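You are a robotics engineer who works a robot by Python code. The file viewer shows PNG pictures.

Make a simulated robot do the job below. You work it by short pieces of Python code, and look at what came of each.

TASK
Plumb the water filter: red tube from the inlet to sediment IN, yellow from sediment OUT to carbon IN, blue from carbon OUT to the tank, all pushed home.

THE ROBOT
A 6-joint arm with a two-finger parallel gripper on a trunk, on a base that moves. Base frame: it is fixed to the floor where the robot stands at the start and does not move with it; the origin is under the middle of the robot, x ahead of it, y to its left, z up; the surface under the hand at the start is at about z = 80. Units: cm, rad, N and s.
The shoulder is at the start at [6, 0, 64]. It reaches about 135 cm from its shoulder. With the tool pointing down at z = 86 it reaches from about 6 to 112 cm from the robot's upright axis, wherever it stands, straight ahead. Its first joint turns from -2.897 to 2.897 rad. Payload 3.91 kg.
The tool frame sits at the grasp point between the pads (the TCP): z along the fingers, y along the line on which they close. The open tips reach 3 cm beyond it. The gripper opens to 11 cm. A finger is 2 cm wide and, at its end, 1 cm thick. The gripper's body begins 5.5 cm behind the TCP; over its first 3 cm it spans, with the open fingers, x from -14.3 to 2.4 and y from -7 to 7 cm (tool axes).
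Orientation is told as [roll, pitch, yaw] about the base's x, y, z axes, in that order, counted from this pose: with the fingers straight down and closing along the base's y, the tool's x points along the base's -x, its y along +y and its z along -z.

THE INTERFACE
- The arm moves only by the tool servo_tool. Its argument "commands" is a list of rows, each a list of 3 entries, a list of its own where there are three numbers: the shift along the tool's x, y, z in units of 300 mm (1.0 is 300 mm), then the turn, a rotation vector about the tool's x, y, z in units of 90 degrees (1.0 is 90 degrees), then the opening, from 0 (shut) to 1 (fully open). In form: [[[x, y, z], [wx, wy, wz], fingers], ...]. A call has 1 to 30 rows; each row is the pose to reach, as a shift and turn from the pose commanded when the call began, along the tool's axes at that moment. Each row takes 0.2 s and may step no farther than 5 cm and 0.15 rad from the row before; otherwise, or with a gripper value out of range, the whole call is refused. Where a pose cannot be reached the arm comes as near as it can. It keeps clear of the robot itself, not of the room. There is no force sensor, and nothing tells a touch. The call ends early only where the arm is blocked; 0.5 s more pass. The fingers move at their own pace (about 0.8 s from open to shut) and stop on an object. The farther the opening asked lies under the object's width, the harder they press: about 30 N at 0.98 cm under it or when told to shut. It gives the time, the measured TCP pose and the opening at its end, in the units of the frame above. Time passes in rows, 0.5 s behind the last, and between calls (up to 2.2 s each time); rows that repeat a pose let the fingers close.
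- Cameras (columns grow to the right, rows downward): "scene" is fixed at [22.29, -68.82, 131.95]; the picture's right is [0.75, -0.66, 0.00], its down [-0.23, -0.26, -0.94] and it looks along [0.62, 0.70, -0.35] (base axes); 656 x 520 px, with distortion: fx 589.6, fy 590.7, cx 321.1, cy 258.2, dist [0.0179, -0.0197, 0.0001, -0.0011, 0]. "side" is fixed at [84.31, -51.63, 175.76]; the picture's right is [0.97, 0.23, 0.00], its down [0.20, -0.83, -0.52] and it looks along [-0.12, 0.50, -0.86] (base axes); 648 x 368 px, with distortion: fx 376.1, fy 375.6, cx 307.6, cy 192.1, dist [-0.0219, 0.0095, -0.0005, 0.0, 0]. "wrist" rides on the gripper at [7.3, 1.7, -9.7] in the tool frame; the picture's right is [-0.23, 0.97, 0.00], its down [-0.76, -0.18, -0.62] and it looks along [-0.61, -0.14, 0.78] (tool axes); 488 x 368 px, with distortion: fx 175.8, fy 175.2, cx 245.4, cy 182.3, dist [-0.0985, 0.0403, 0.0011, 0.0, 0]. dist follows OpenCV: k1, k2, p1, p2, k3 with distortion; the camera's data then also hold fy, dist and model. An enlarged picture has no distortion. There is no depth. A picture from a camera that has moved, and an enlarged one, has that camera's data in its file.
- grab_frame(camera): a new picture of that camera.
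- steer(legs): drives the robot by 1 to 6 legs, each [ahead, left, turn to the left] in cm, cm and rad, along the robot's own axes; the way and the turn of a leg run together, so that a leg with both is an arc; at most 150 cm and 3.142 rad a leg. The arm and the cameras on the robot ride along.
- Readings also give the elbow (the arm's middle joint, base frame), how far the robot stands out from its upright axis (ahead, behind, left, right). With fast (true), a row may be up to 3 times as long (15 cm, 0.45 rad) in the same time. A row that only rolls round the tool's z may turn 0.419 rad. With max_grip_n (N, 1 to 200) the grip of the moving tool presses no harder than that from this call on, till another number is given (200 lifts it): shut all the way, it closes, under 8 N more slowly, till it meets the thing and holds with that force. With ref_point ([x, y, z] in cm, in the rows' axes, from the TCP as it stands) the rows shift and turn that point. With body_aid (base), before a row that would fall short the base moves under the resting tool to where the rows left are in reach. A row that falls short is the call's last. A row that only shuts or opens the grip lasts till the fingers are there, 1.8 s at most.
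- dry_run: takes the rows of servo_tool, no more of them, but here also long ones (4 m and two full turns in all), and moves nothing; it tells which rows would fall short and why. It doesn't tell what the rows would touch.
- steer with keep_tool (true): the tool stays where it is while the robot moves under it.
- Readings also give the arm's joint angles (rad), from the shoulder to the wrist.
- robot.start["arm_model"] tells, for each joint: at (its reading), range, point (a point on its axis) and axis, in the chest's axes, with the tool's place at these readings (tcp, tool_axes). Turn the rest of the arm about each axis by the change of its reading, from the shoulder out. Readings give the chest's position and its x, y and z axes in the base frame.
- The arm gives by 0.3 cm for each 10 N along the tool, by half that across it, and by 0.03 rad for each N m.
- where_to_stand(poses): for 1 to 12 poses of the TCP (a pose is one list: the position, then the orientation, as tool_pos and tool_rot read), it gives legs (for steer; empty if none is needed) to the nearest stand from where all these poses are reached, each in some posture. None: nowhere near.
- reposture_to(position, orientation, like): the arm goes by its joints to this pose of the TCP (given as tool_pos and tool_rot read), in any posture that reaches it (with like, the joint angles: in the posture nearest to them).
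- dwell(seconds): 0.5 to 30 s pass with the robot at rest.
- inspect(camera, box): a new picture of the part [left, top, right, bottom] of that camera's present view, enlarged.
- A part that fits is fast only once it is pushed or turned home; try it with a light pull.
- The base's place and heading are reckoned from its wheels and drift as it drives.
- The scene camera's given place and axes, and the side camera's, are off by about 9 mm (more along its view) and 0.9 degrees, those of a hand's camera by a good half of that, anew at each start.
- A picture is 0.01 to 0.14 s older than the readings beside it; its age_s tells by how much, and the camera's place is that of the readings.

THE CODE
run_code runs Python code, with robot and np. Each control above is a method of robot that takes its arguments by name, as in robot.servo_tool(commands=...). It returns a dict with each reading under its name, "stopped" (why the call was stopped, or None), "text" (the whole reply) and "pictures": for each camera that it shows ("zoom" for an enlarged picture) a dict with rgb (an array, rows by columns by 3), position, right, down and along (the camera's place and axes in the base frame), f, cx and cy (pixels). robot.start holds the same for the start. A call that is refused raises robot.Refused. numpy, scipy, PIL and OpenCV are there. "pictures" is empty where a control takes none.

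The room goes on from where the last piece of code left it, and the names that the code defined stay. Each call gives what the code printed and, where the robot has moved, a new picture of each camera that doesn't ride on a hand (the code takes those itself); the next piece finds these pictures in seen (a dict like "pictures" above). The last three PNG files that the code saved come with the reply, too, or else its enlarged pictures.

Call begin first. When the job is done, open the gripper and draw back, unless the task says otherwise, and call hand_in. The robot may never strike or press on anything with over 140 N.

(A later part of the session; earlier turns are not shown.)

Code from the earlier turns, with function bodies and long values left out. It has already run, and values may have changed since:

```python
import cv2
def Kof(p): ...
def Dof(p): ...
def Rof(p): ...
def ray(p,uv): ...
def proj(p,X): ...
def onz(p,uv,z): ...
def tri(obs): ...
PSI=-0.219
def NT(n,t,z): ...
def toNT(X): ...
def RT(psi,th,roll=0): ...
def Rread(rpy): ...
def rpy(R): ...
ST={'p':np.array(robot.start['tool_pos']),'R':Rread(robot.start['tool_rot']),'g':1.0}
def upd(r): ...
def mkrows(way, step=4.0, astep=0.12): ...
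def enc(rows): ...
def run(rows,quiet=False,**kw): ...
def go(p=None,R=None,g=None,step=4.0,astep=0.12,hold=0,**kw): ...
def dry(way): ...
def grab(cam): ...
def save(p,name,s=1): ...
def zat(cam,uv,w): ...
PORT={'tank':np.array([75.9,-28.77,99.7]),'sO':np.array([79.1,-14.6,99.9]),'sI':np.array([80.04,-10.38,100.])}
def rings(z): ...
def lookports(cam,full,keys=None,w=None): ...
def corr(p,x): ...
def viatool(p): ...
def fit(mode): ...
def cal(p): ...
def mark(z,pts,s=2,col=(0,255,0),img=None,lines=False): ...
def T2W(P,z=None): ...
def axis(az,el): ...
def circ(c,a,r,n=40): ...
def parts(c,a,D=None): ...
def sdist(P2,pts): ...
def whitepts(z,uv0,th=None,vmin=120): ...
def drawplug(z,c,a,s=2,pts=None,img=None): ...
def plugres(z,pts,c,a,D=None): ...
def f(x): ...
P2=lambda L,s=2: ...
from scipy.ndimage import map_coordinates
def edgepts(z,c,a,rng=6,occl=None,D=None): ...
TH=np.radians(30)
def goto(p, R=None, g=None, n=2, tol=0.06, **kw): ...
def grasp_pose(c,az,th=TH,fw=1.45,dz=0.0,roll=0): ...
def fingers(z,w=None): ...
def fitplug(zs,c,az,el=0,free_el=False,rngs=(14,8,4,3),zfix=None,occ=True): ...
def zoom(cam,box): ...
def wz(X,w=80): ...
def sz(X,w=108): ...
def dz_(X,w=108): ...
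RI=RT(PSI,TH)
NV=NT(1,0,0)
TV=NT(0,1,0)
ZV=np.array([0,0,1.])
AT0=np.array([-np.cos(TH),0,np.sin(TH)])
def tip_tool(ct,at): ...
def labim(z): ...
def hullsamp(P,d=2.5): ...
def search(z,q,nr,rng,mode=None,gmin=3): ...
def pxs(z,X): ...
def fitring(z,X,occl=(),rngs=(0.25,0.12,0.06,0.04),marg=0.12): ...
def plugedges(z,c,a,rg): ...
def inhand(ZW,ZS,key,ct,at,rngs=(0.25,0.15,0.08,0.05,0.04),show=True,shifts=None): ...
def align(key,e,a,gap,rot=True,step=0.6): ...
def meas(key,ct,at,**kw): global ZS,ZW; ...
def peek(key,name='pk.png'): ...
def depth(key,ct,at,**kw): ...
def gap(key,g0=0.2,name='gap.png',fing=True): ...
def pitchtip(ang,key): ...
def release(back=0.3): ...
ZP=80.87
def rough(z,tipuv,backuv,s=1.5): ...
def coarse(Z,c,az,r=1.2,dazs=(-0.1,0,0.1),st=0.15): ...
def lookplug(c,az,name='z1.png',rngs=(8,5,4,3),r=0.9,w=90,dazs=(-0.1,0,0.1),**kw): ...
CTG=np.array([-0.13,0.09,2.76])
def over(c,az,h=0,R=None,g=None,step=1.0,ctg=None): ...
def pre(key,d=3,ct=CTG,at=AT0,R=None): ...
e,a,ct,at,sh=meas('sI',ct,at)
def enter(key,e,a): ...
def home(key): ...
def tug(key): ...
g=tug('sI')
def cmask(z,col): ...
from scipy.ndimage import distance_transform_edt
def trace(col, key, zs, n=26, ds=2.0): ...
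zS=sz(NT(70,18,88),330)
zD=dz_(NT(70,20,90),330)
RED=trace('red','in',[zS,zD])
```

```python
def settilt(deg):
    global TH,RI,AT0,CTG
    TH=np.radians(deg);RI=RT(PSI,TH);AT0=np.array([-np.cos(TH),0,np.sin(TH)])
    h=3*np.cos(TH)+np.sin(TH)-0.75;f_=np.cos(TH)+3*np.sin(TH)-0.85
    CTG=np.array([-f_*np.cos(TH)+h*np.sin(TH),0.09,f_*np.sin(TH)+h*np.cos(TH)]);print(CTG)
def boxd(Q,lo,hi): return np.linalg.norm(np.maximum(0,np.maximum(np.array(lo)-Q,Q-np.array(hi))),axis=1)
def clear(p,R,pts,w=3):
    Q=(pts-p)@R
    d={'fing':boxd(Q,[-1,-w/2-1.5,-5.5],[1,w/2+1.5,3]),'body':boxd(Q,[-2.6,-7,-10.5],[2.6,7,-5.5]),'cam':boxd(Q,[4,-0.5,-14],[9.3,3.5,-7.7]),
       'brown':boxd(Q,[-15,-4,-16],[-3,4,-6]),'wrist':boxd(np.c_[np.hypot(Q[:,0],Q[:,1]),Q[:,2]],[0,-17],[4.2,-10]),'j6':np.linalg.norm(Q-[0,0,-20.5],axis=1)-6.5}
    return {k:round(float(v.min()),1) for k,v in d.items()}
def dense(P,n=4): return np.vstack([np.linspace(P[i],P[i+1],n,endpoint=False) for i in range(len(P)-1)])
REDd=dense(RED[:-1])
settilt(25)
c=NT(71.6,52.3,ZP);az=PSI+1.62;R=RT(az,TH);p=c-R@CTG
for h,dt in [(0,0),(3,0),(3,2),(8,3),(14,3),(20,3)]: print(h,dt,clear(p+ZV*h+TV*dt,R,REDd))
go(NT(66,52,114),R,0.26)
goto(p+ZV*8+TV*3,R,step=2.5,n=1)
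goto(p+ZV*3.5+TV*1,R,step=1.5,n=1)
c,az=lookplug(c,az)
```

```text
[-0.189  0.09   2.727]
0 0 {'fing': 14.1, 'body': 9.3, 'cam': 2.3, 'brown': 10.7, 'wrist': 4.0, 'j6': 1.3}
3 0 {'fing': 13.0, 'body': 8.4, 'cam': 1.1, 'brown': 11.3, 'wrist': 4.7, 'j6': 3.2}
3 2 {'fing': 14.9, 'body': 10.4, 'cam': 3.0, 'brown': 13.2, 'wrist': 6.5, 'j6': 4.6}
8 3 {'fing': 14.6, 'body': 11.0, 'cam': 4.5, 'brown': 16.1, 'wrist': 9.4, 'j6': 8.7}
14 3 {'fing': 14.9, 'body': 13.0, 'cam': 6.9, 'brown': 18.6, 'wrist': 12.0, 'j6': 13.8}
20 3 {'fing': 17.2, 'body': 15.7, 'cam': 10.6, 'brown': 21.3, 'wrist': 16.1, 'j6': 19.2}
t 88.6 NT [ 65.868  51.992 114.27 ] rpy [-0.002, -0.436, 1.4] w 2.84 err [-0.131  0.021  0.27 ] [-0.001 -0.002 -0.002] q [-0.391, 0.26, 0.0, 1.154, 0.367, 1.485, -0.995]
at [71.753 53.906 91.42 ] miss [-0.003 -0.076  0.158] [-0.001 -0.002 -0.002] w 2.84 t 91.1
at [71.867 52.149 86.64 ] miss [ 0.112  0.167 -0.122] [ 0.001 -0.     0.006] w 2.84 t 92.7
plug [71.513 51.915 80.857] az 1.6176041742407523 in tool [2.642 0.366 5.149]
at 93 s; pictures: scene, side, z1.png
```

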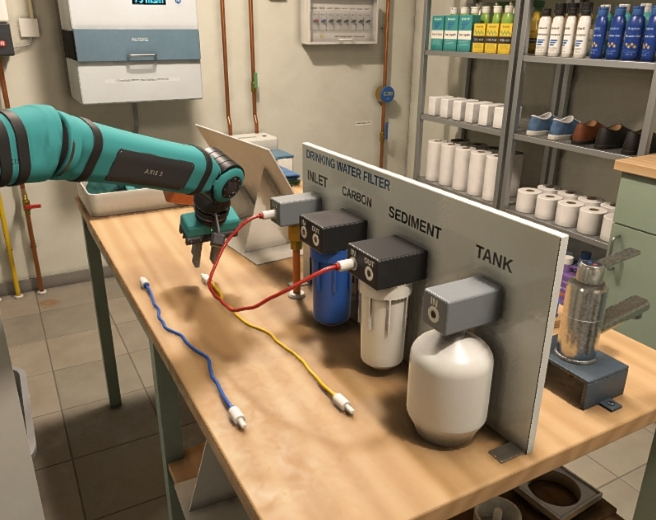

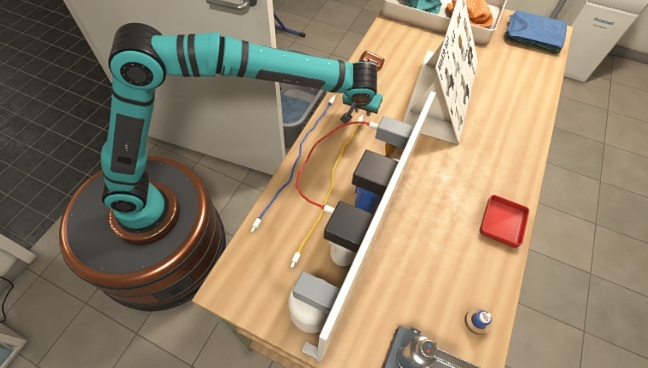

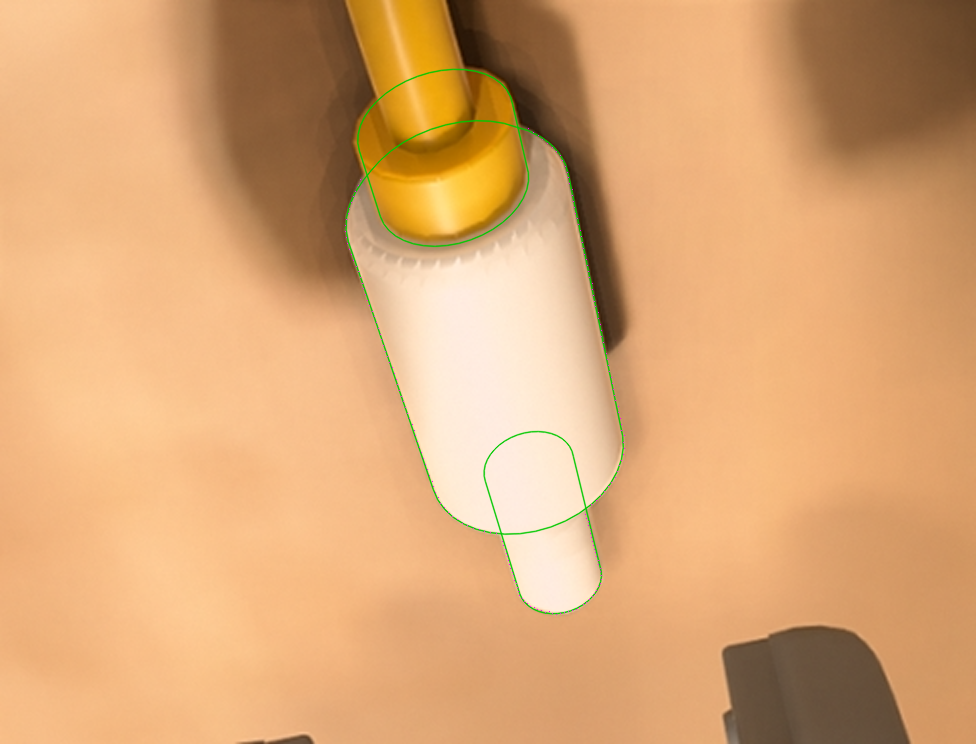

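```python
over(c,az,1.5);over(c,az,0.3)
c,az=lookplug(c,az,r=0)
save(dz_(NT(72,42,95),130),'z2.png',1.5)
```

```text
t 93.7 NT [71.548 50.592 84.84 ] rpy [-0.002, -0.438, 1.398] w 2.84 err [-0.119  0.108  0.398] [ 0.001 -0.006  0.001] q [-0.332, 0.342, 0.0, 1.58, 0.443, 1.04, -1.26]
t 94.5 NT [71.697 50.564 83.44 ] rpy [0.001, -0.435, 1.398] w 2.84 err [-0.095  0.07   0.29 ] [-0.    -0.005  0.001] q [-0.332, 0.349, 0.0, 1.593, 0.449, 1.021, -1.271]
plug [71.441 51.879 80.841] az 1.6211587393421332 in tool [-0.107  0.193  2.916]
at 95 s; pictures: scene, side, z1.png, z2.png
```

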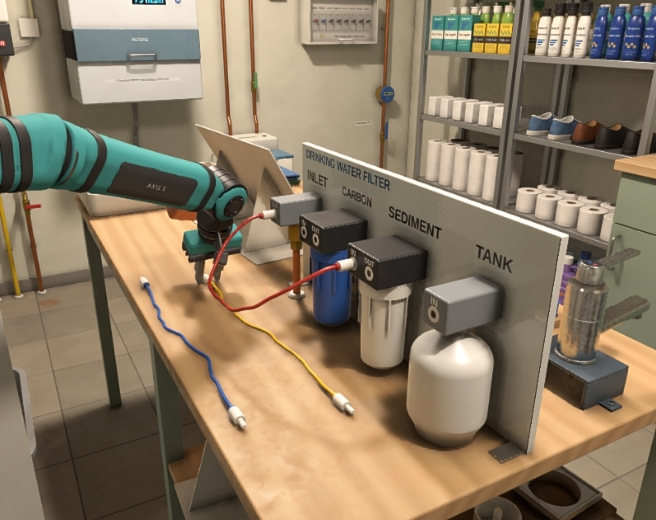

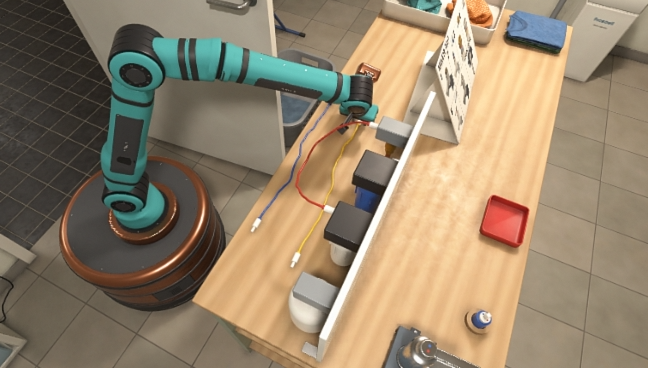

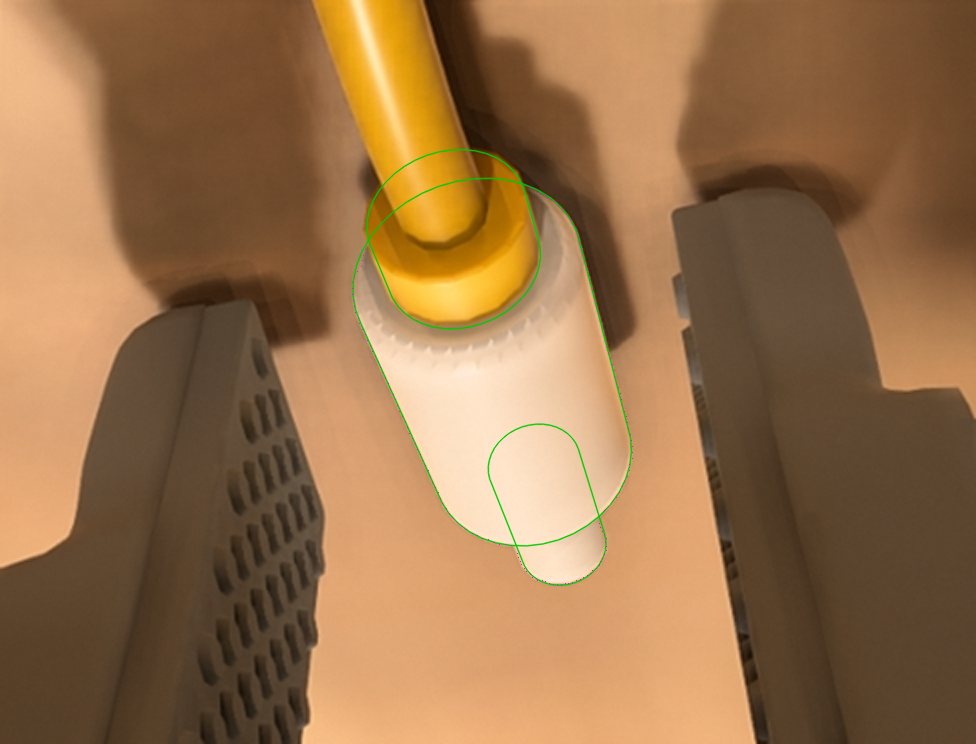

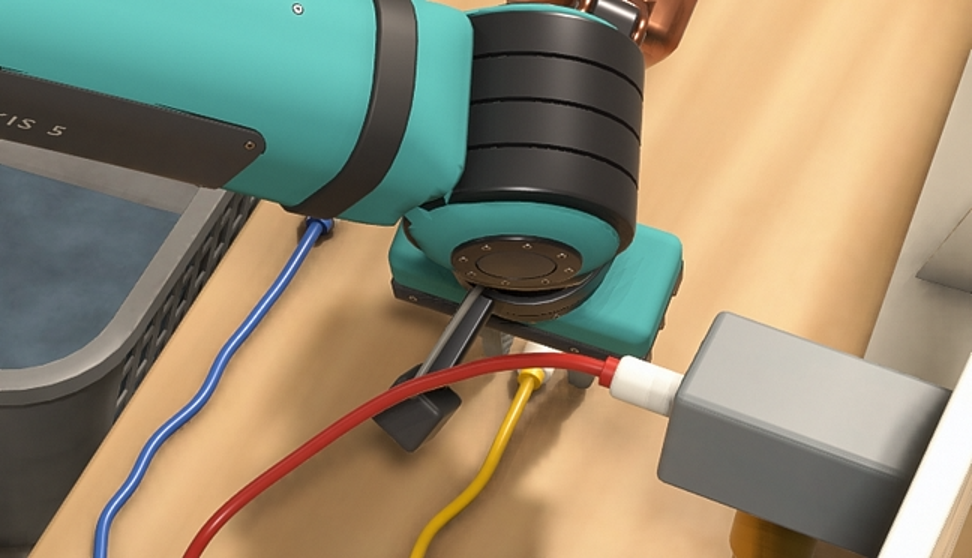

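```python
over(c,az,0)
go(g=0.0,hold=3)
way=[(NT(71,50.8,85),RT(PSI+1.62,TH),0),(NT(64,49,86.5),RT(PSI+1.62,TH),0),(NT(57,45.5,90),RT(PSI+1.6,TH),0),(NT(57,40,99),RT(PSI+1.4,TH),0)]
rows=mkrows(way,step=1.3,astep=0.06)
print(min(min(clear(p,R,REDd).values()) for p,R,g in rows))
run(rows)
save(sz(NT(66,20,88),330),'z1.png',1.5);save(dz_(NT(66,20,88),260),'z2.png',1.5)
```

```text
t 95.1 NT [71.69  50.552 83.22 ] rpy [0.001, -0.435, 1.398] w 2.84 err [-0.007  0.04   0.277] [-0.002 -0.003 -0.003] q [-0.332, 0.349, 0.0, 1.599, 0.449, 1.018, -1.272]
t 96.2 NT [71.719 50.559 83.19 ] rpy [0.001, -0.433, 1.398] w 1.37 err [0.023 0.04  0.247] [-0.004 -0.003 -0.003] q [-0.332, 0.349, 0.0, 1.597, 0.447, 1.019, -1.272]
1.0
t 101.5 NT [57.054 40.041 99.37 ] rpy [-0.001, -0.434, 1.179] w 1.36 err [0.061 0.029 0.37 ] [-0.003  0.    -0.002] q [-0.33, -0.026, 0.0, 1.775, 0.358, 1.117, -0.963]
at 102 s; pictures: scene, side, z1.png, z2.png
```

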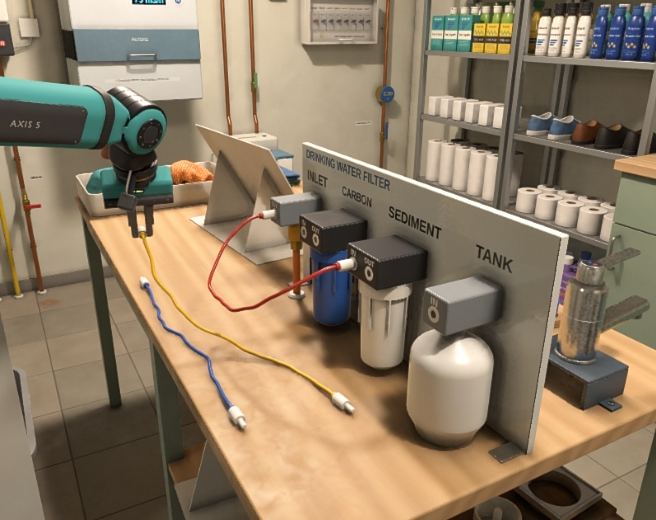

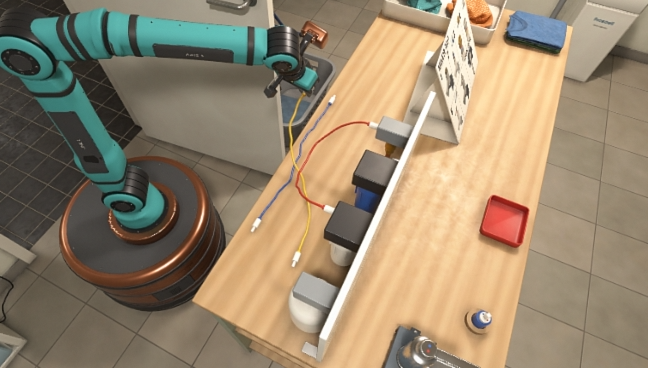

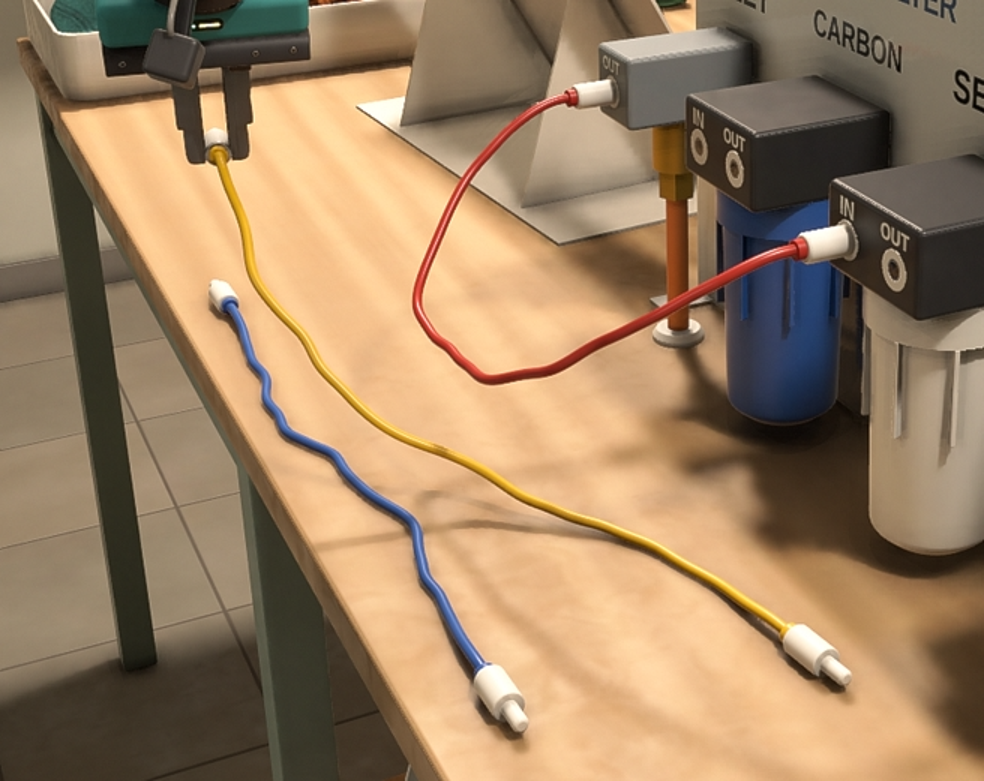

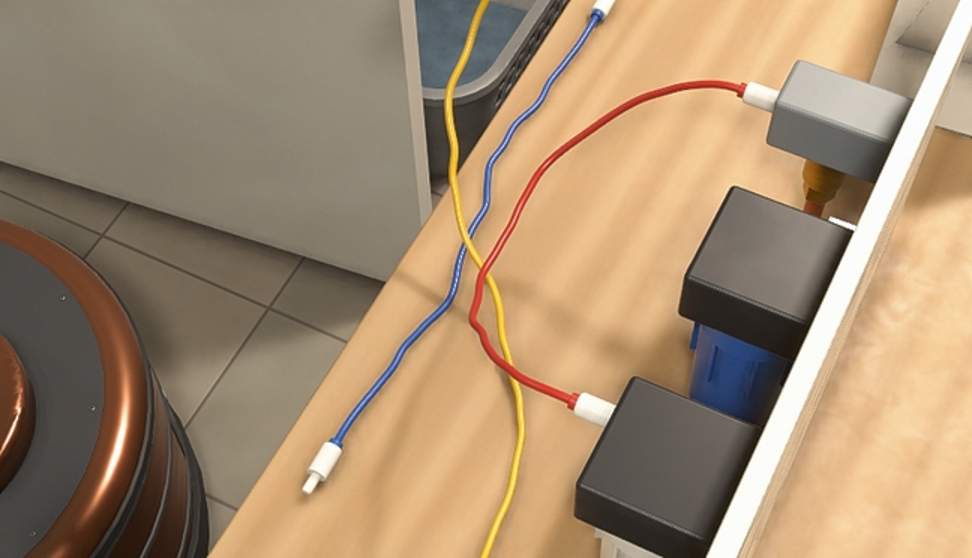

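```python
way=[(NT(59,34,104),RT(PSI+0.8,TH),0),(NT(63,27,104),RT(PSI+0.2,TH),0),(NT(68,24.3,102.5),RT(PSI,TH),0)]
rows=mkrows(way,step=1.2,astep=0.06)
print(min(min(clear(p,R,REDd).values()) for p,R,g in rows))
run(rows)
save(sz(NT(66,15,88),330),'z1.png',1.5)
```

```text
9.5
t 108.0 NT [ 68.008  24.377 102.93 ] rpy [-0.002, -0.437, -0.221] w 1.37 err [0.025 0.074 0.43 ] [-0.002 -0.    -0.003] q [-0.19, -0.028, 0.0, 1.716, -0.197, 1.056, 0.475]
at 108 s; pictures: scene, side, z1.png
```

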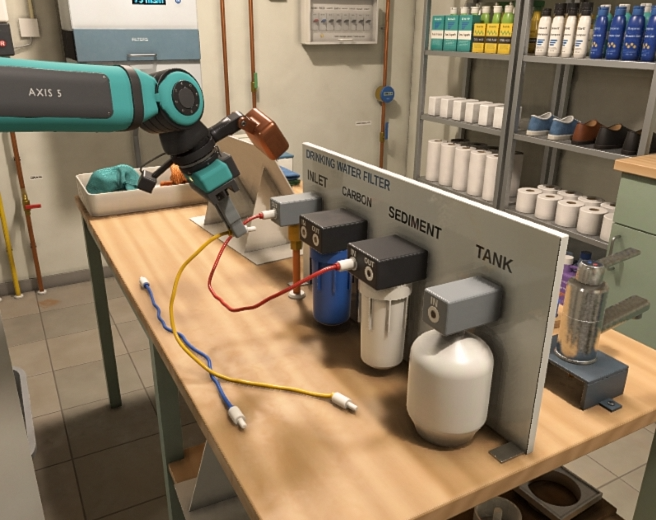

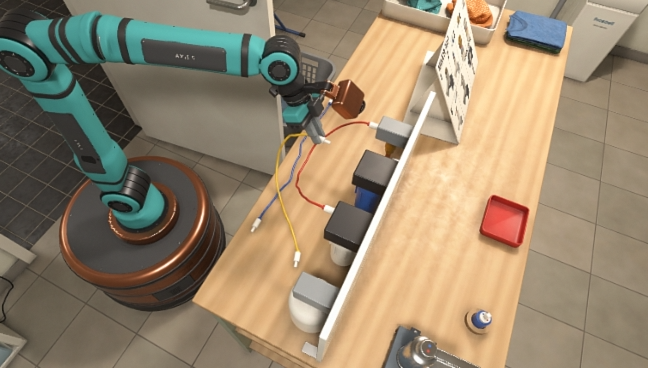

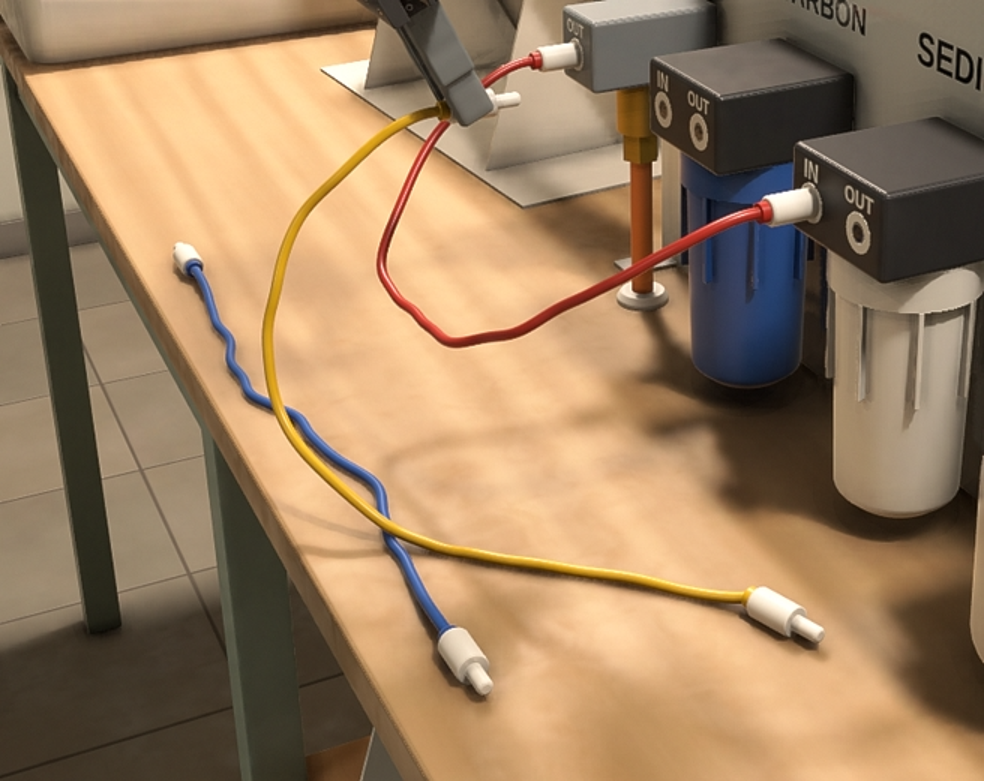

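```python
def pre(key,d=3): return PORT[key]-NV*d-RI@tip_tool(CTG,AT0)
goto(pre('cI'),RI,step=1.0,astep=0.06,n=1)
e,a,ct,at,sh=meas('cI',CTG+AT0*0.05,AT0)
```

```text
at [ 73.852  24.172 100.75 ] miss [-0.151 -0.036  0.016] [-0.002 -0.    -0.003] w 1.37 t 110.0
shifts [array([ 0.032, -0.098,  0.088]), array([-0.012,  0.005, -0.002])] 
tip-port [-3.046  0.03  -0.086] az -0.007 el 0.012 ct [-0.292  0.086  2.828] at [-0.911 -0.004  0.412]
at 110 s; pictures: scene, side, fit.png
```

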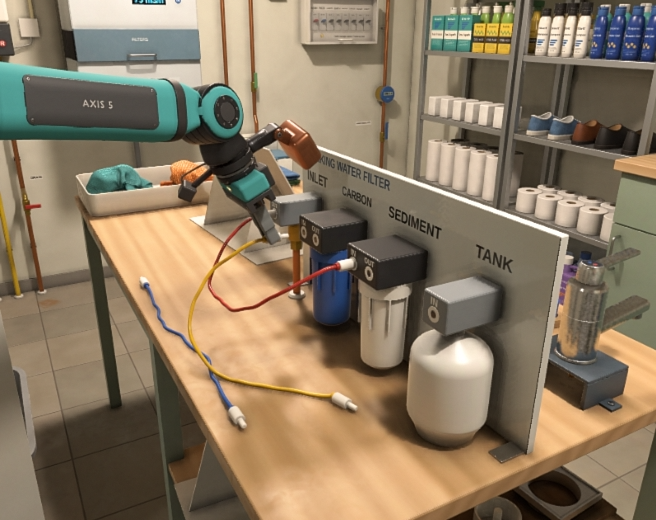

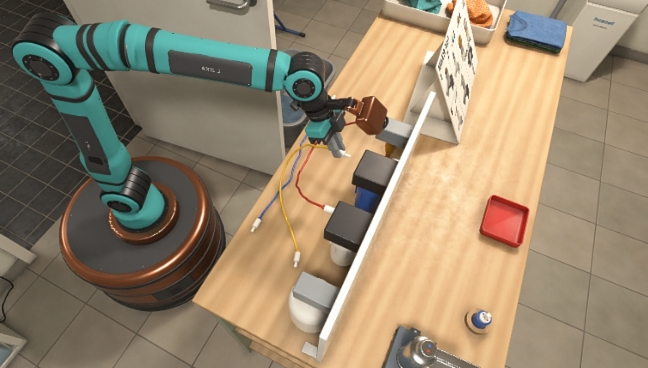

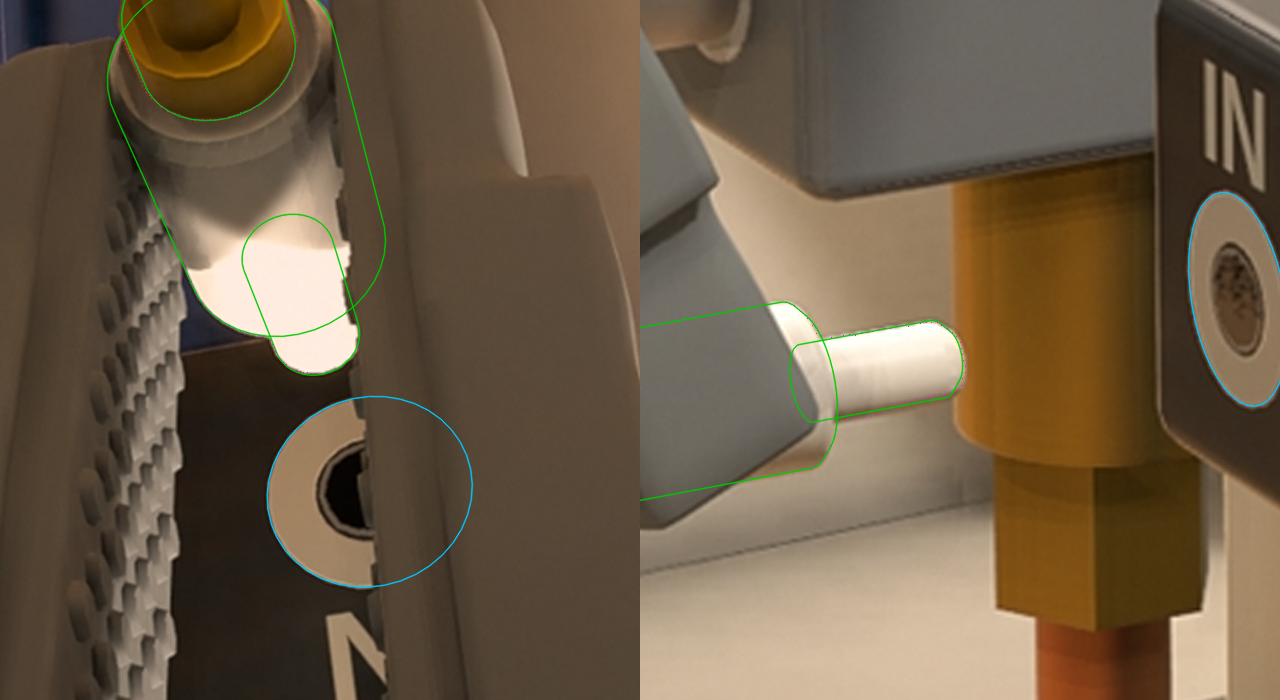

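```python
align('cI',e,a,0.7)
e,a,ct,at,sh=meas('cI',ct,at)
save(dz_(NT(86,24,110),108),'z2.png',1.5)
```

```text
t 111.2 NT [ 76.309  24.135 100.82 ] rpy [0.002, -0.428, -0.215] w 1.37 err [-0.048  0.075  0.38 ] [-0.001 -0.004 -0.005] q [-0.134, 0.103, 0.0, 1.602, -0.162, 1.035, 0.403]
shifts [array([ 0.051, -0.082,  0.109]), array([ 0.   , -0.004, -0.01 ])] 
tip-port [-0.693  0.026 -0.04 ] az -0.0 el -0.0 ct [-0.253  0.097  2.763] at [-0.91  -0.005  0.415]
at 111 s; pictures: scene, side, fit.png, z2.png
```

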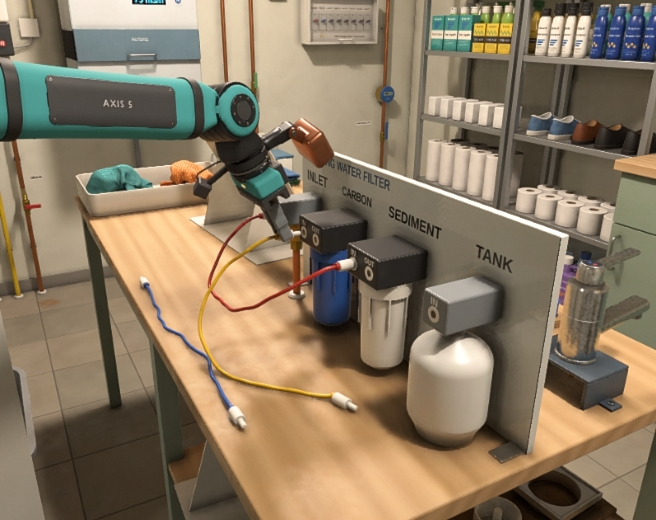

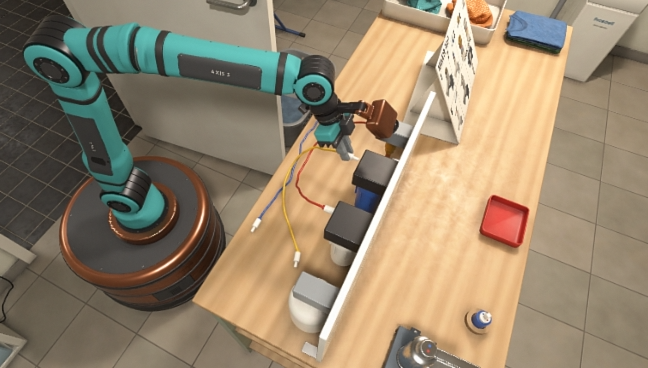

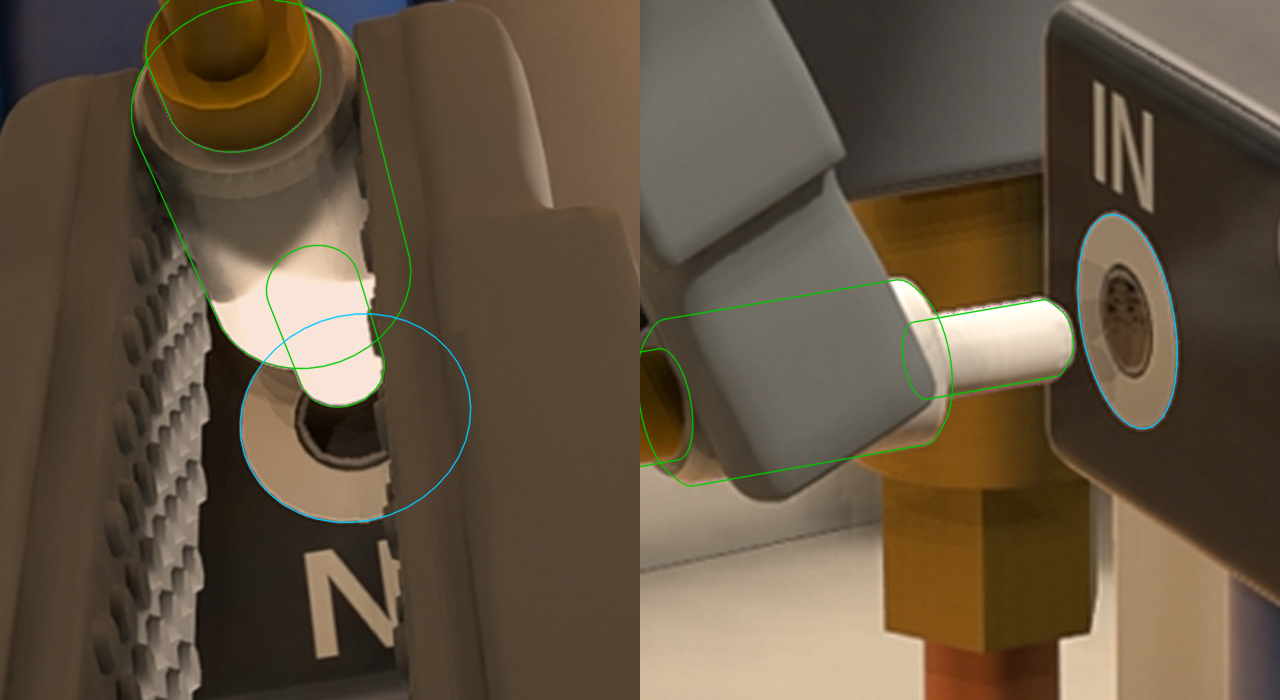

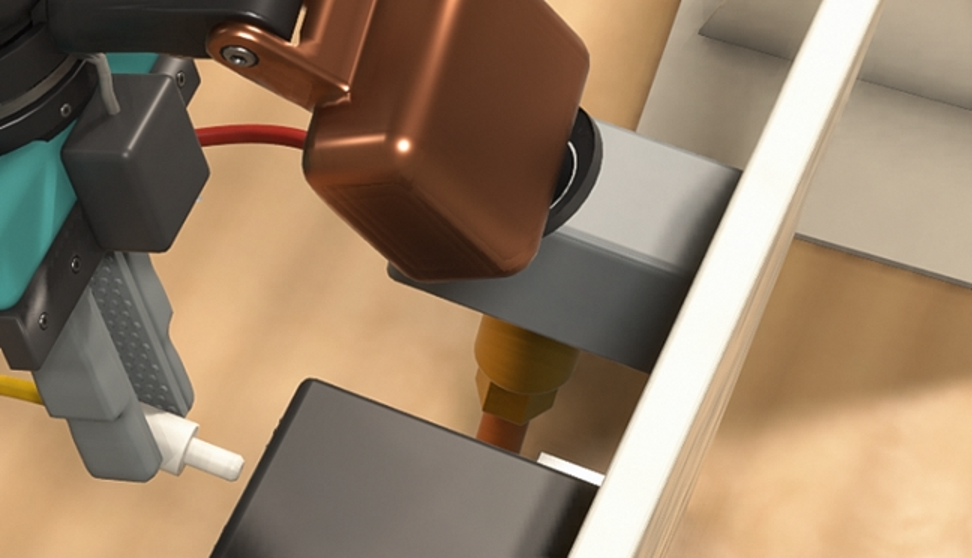

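```python
zz=dz_(NT(86,24,110),108)
for zc in (108,111): print('ring',toNT(onz(cal(zz),(601/1.5,160/1.5),zc)))
nb=toNT(onz(cal(zz),(745/1.5,165/1.5),110))[0];nr=toNT(onz(cal(zz),(601/1.5,160/1.5),108))[0];print('board',nb,'room',nb-nr)
g=enter('cI',e,a)
if g<1.2 and nb-nr>3.0: home('cI')
save(dz_(NT(86,24,110),108),'z2.png',1.5)
```

```text
ring [ 87.08   30.858 108.   ]
ring [ 87.365  28.071 111.   ]
board 90.63372580620906 room 3.5532399791320444
t 112.6 NT [ 77.414  24.186 100.91 ] rpy [0.002, -0.421, -0.215] w 1.36 err [-0.215  0.191  0.43 ] [ 0.001  0.003 -0.005] q [-0.127, 0.124, 0.0, 1.576, -0.157, 1.042, 0.393]
gap cI 1.077 dz 0.033
t 115.2 NT [ 78.473  24.309 100.87 ] rpy [0.003, -0.419, -0.216] w 1.36 err [-0.594  0.402  0.402] [ 0.004  0.016 -0.005] q [-0.12, 0.145, 0.0, 1.55, -0.15, 1.051, 0.382]
gap cI -0.047 dz 0.032
t 115.9 NT [ 78.512  24.318 100.89 ] rpy [0.004, -0.41, -0.213] w 1.37 err [-0.798  0.456  0.422] [ 0.007  0.025 -0.002] q [-0.119, 0.15, 0.0, 1.543, -0.147, 1.061, 0.379]
gap cI -0.043 dz 0.04
at 116 s; pictures: scene, side, g0.png, g1.png, z2.png
```

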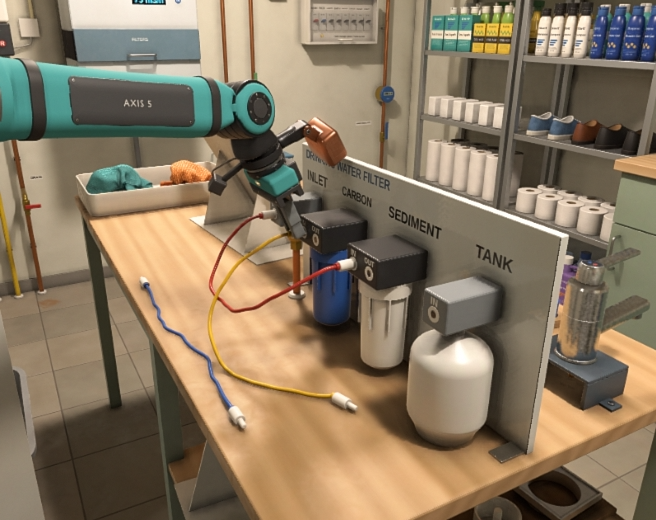

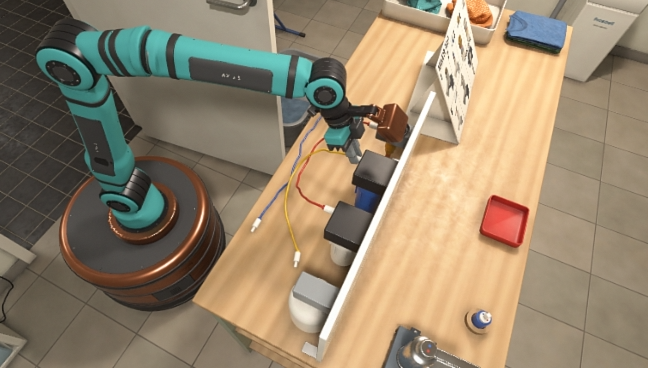

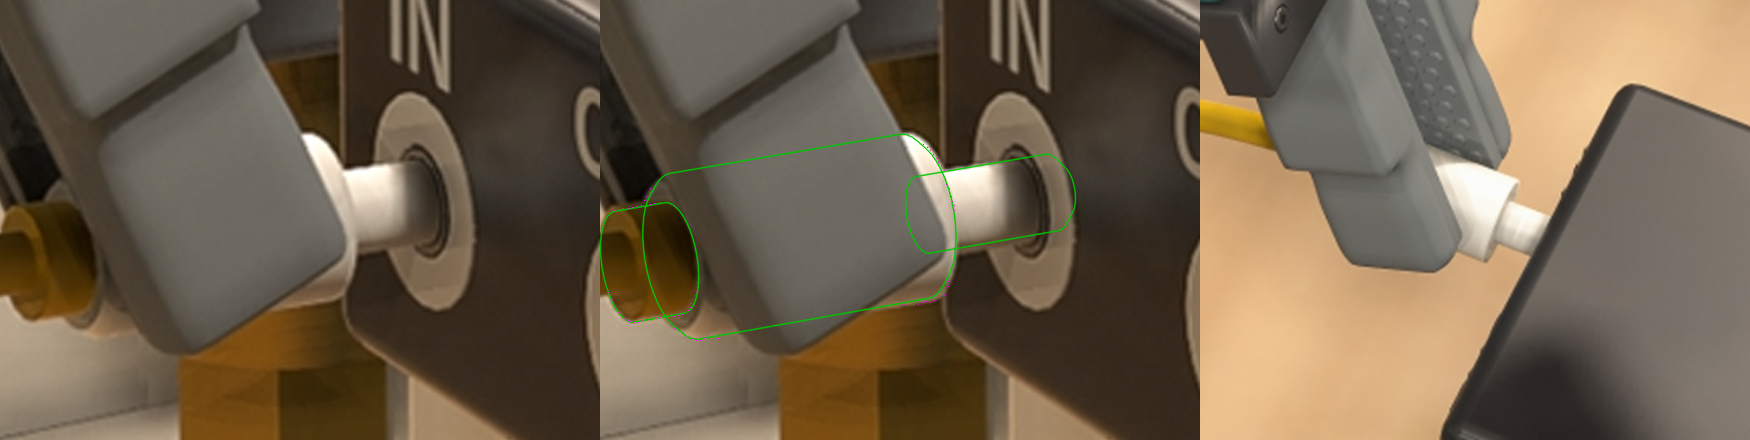

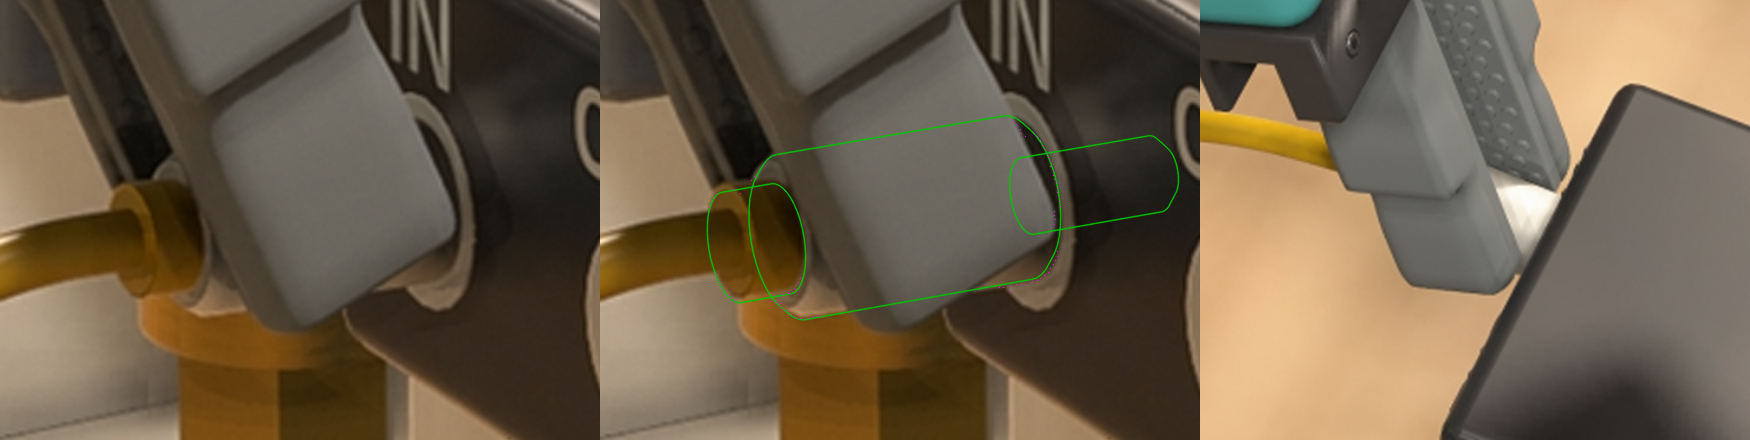

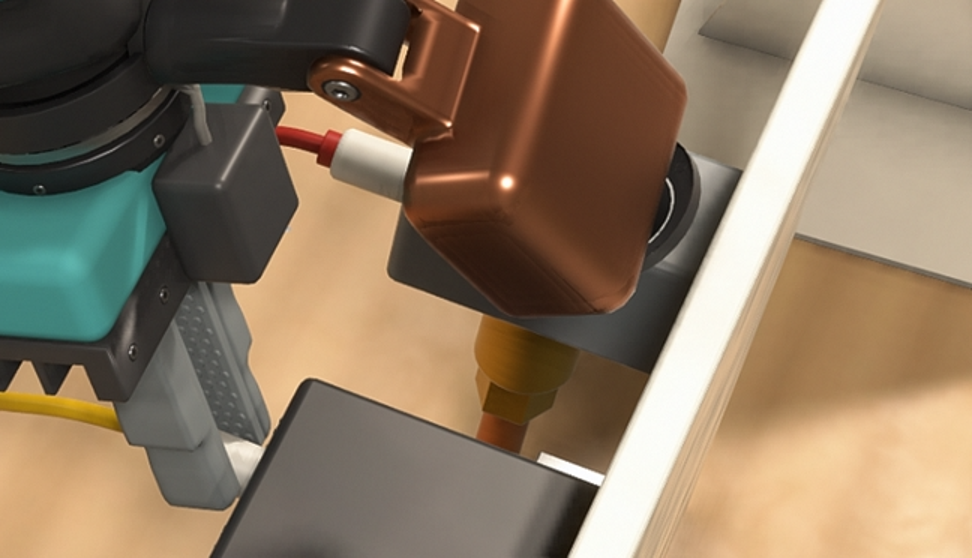

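```python
g=tug('cI')
if g<0.03:
    release();gap('cI',0.0,'g0.png',fing=False)
    go(NT(60,20,120))
    zS=sz(NT(70,14,88),330);zD=dz_(NT(70,16,90),330)
    RED=trace('red','in',[zS,zD],n=25);YEL=trace('yel','cI',[zS,zD],n=25)
    print(np.array([toNT(p) for p in YEL]).round(1))
    save(mark(zS,np.vstack([RED,YEL]),s=1.5),'z1.png');save(mark(zD,np.vstack([RED,YEL]),s=1.5),'z2.png')
```

```text
t 117.4 NT [ 78.559  24.154 100.77 ] rpy [0.007, -0.435, -0.213] w 1.36 err [0.261 0.053 0.299] [ 0.002 -0.012 -0.001] q [-0.122, 0.134, 0.0, 1.564, -0.155, 1.028, 0.386]
gap cI -0.047 dz -0.006
t 120.8 NT [ 75.862  24.117 106.34 ] rpy [-0.005, -0.426, -0.207] w 2.85 err [-0.256  0.165  0.4  ] [-0.007 -0.001  0.   ] q [-0.134, 0.099, 0.0, 1.506, -0.157, 1.136, 0.382]
gap cI -0.055 dz 0.001
t 122.6 NT [ 59.964  19.923 120.52 ] rpy [-0.002, -0.428, -0.21] w 2.85 err [-0.052 -0.067  0.52 ] [-0.005 -0.003 -0.001] q [-0.171, -0.138, 0.0, 1.499, -0.159, 1.381, 0.379]
[[79.9 24.3 98.3]
 [77.9 24.3 98.3]
 [75.9 24.3 98.2]
 [74.  24.3 97.5]
 [72.3 24.7 96.5]
 [70.6 25.3 95.5]
 [69.1 25.7 94.2]
 [67.8 25.8 92.8]
 [66.6 25.7 91.2]
 [65.4 25.7 89.5]
 [64.4 25.7 87.8]
 [63.6 25.5 86. ]
 [62.9 24.8 84.2]
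 [62.7 23.2 83.1]
 [62.5 21.5 82.1]
 [62.4 19.7 81.3]
 [62.6 17.8 80.6]
 [63.  15.9 80.4]
 [63.8 14.  80.4]
 [64.6 12.2 80.3]
 [65.7 10.5 80.4]
 [67.   9.  80.4]
 [68.3  7.5 80.3]
 [69.7  6.1 80.3]
 [71.   4.5 80.3]
 [72.4  3.1 80.3]
 [73.9  1.8 80.6]]
at 123 s; pictures: scene, side, g0.png, z1.png, z2.png
```

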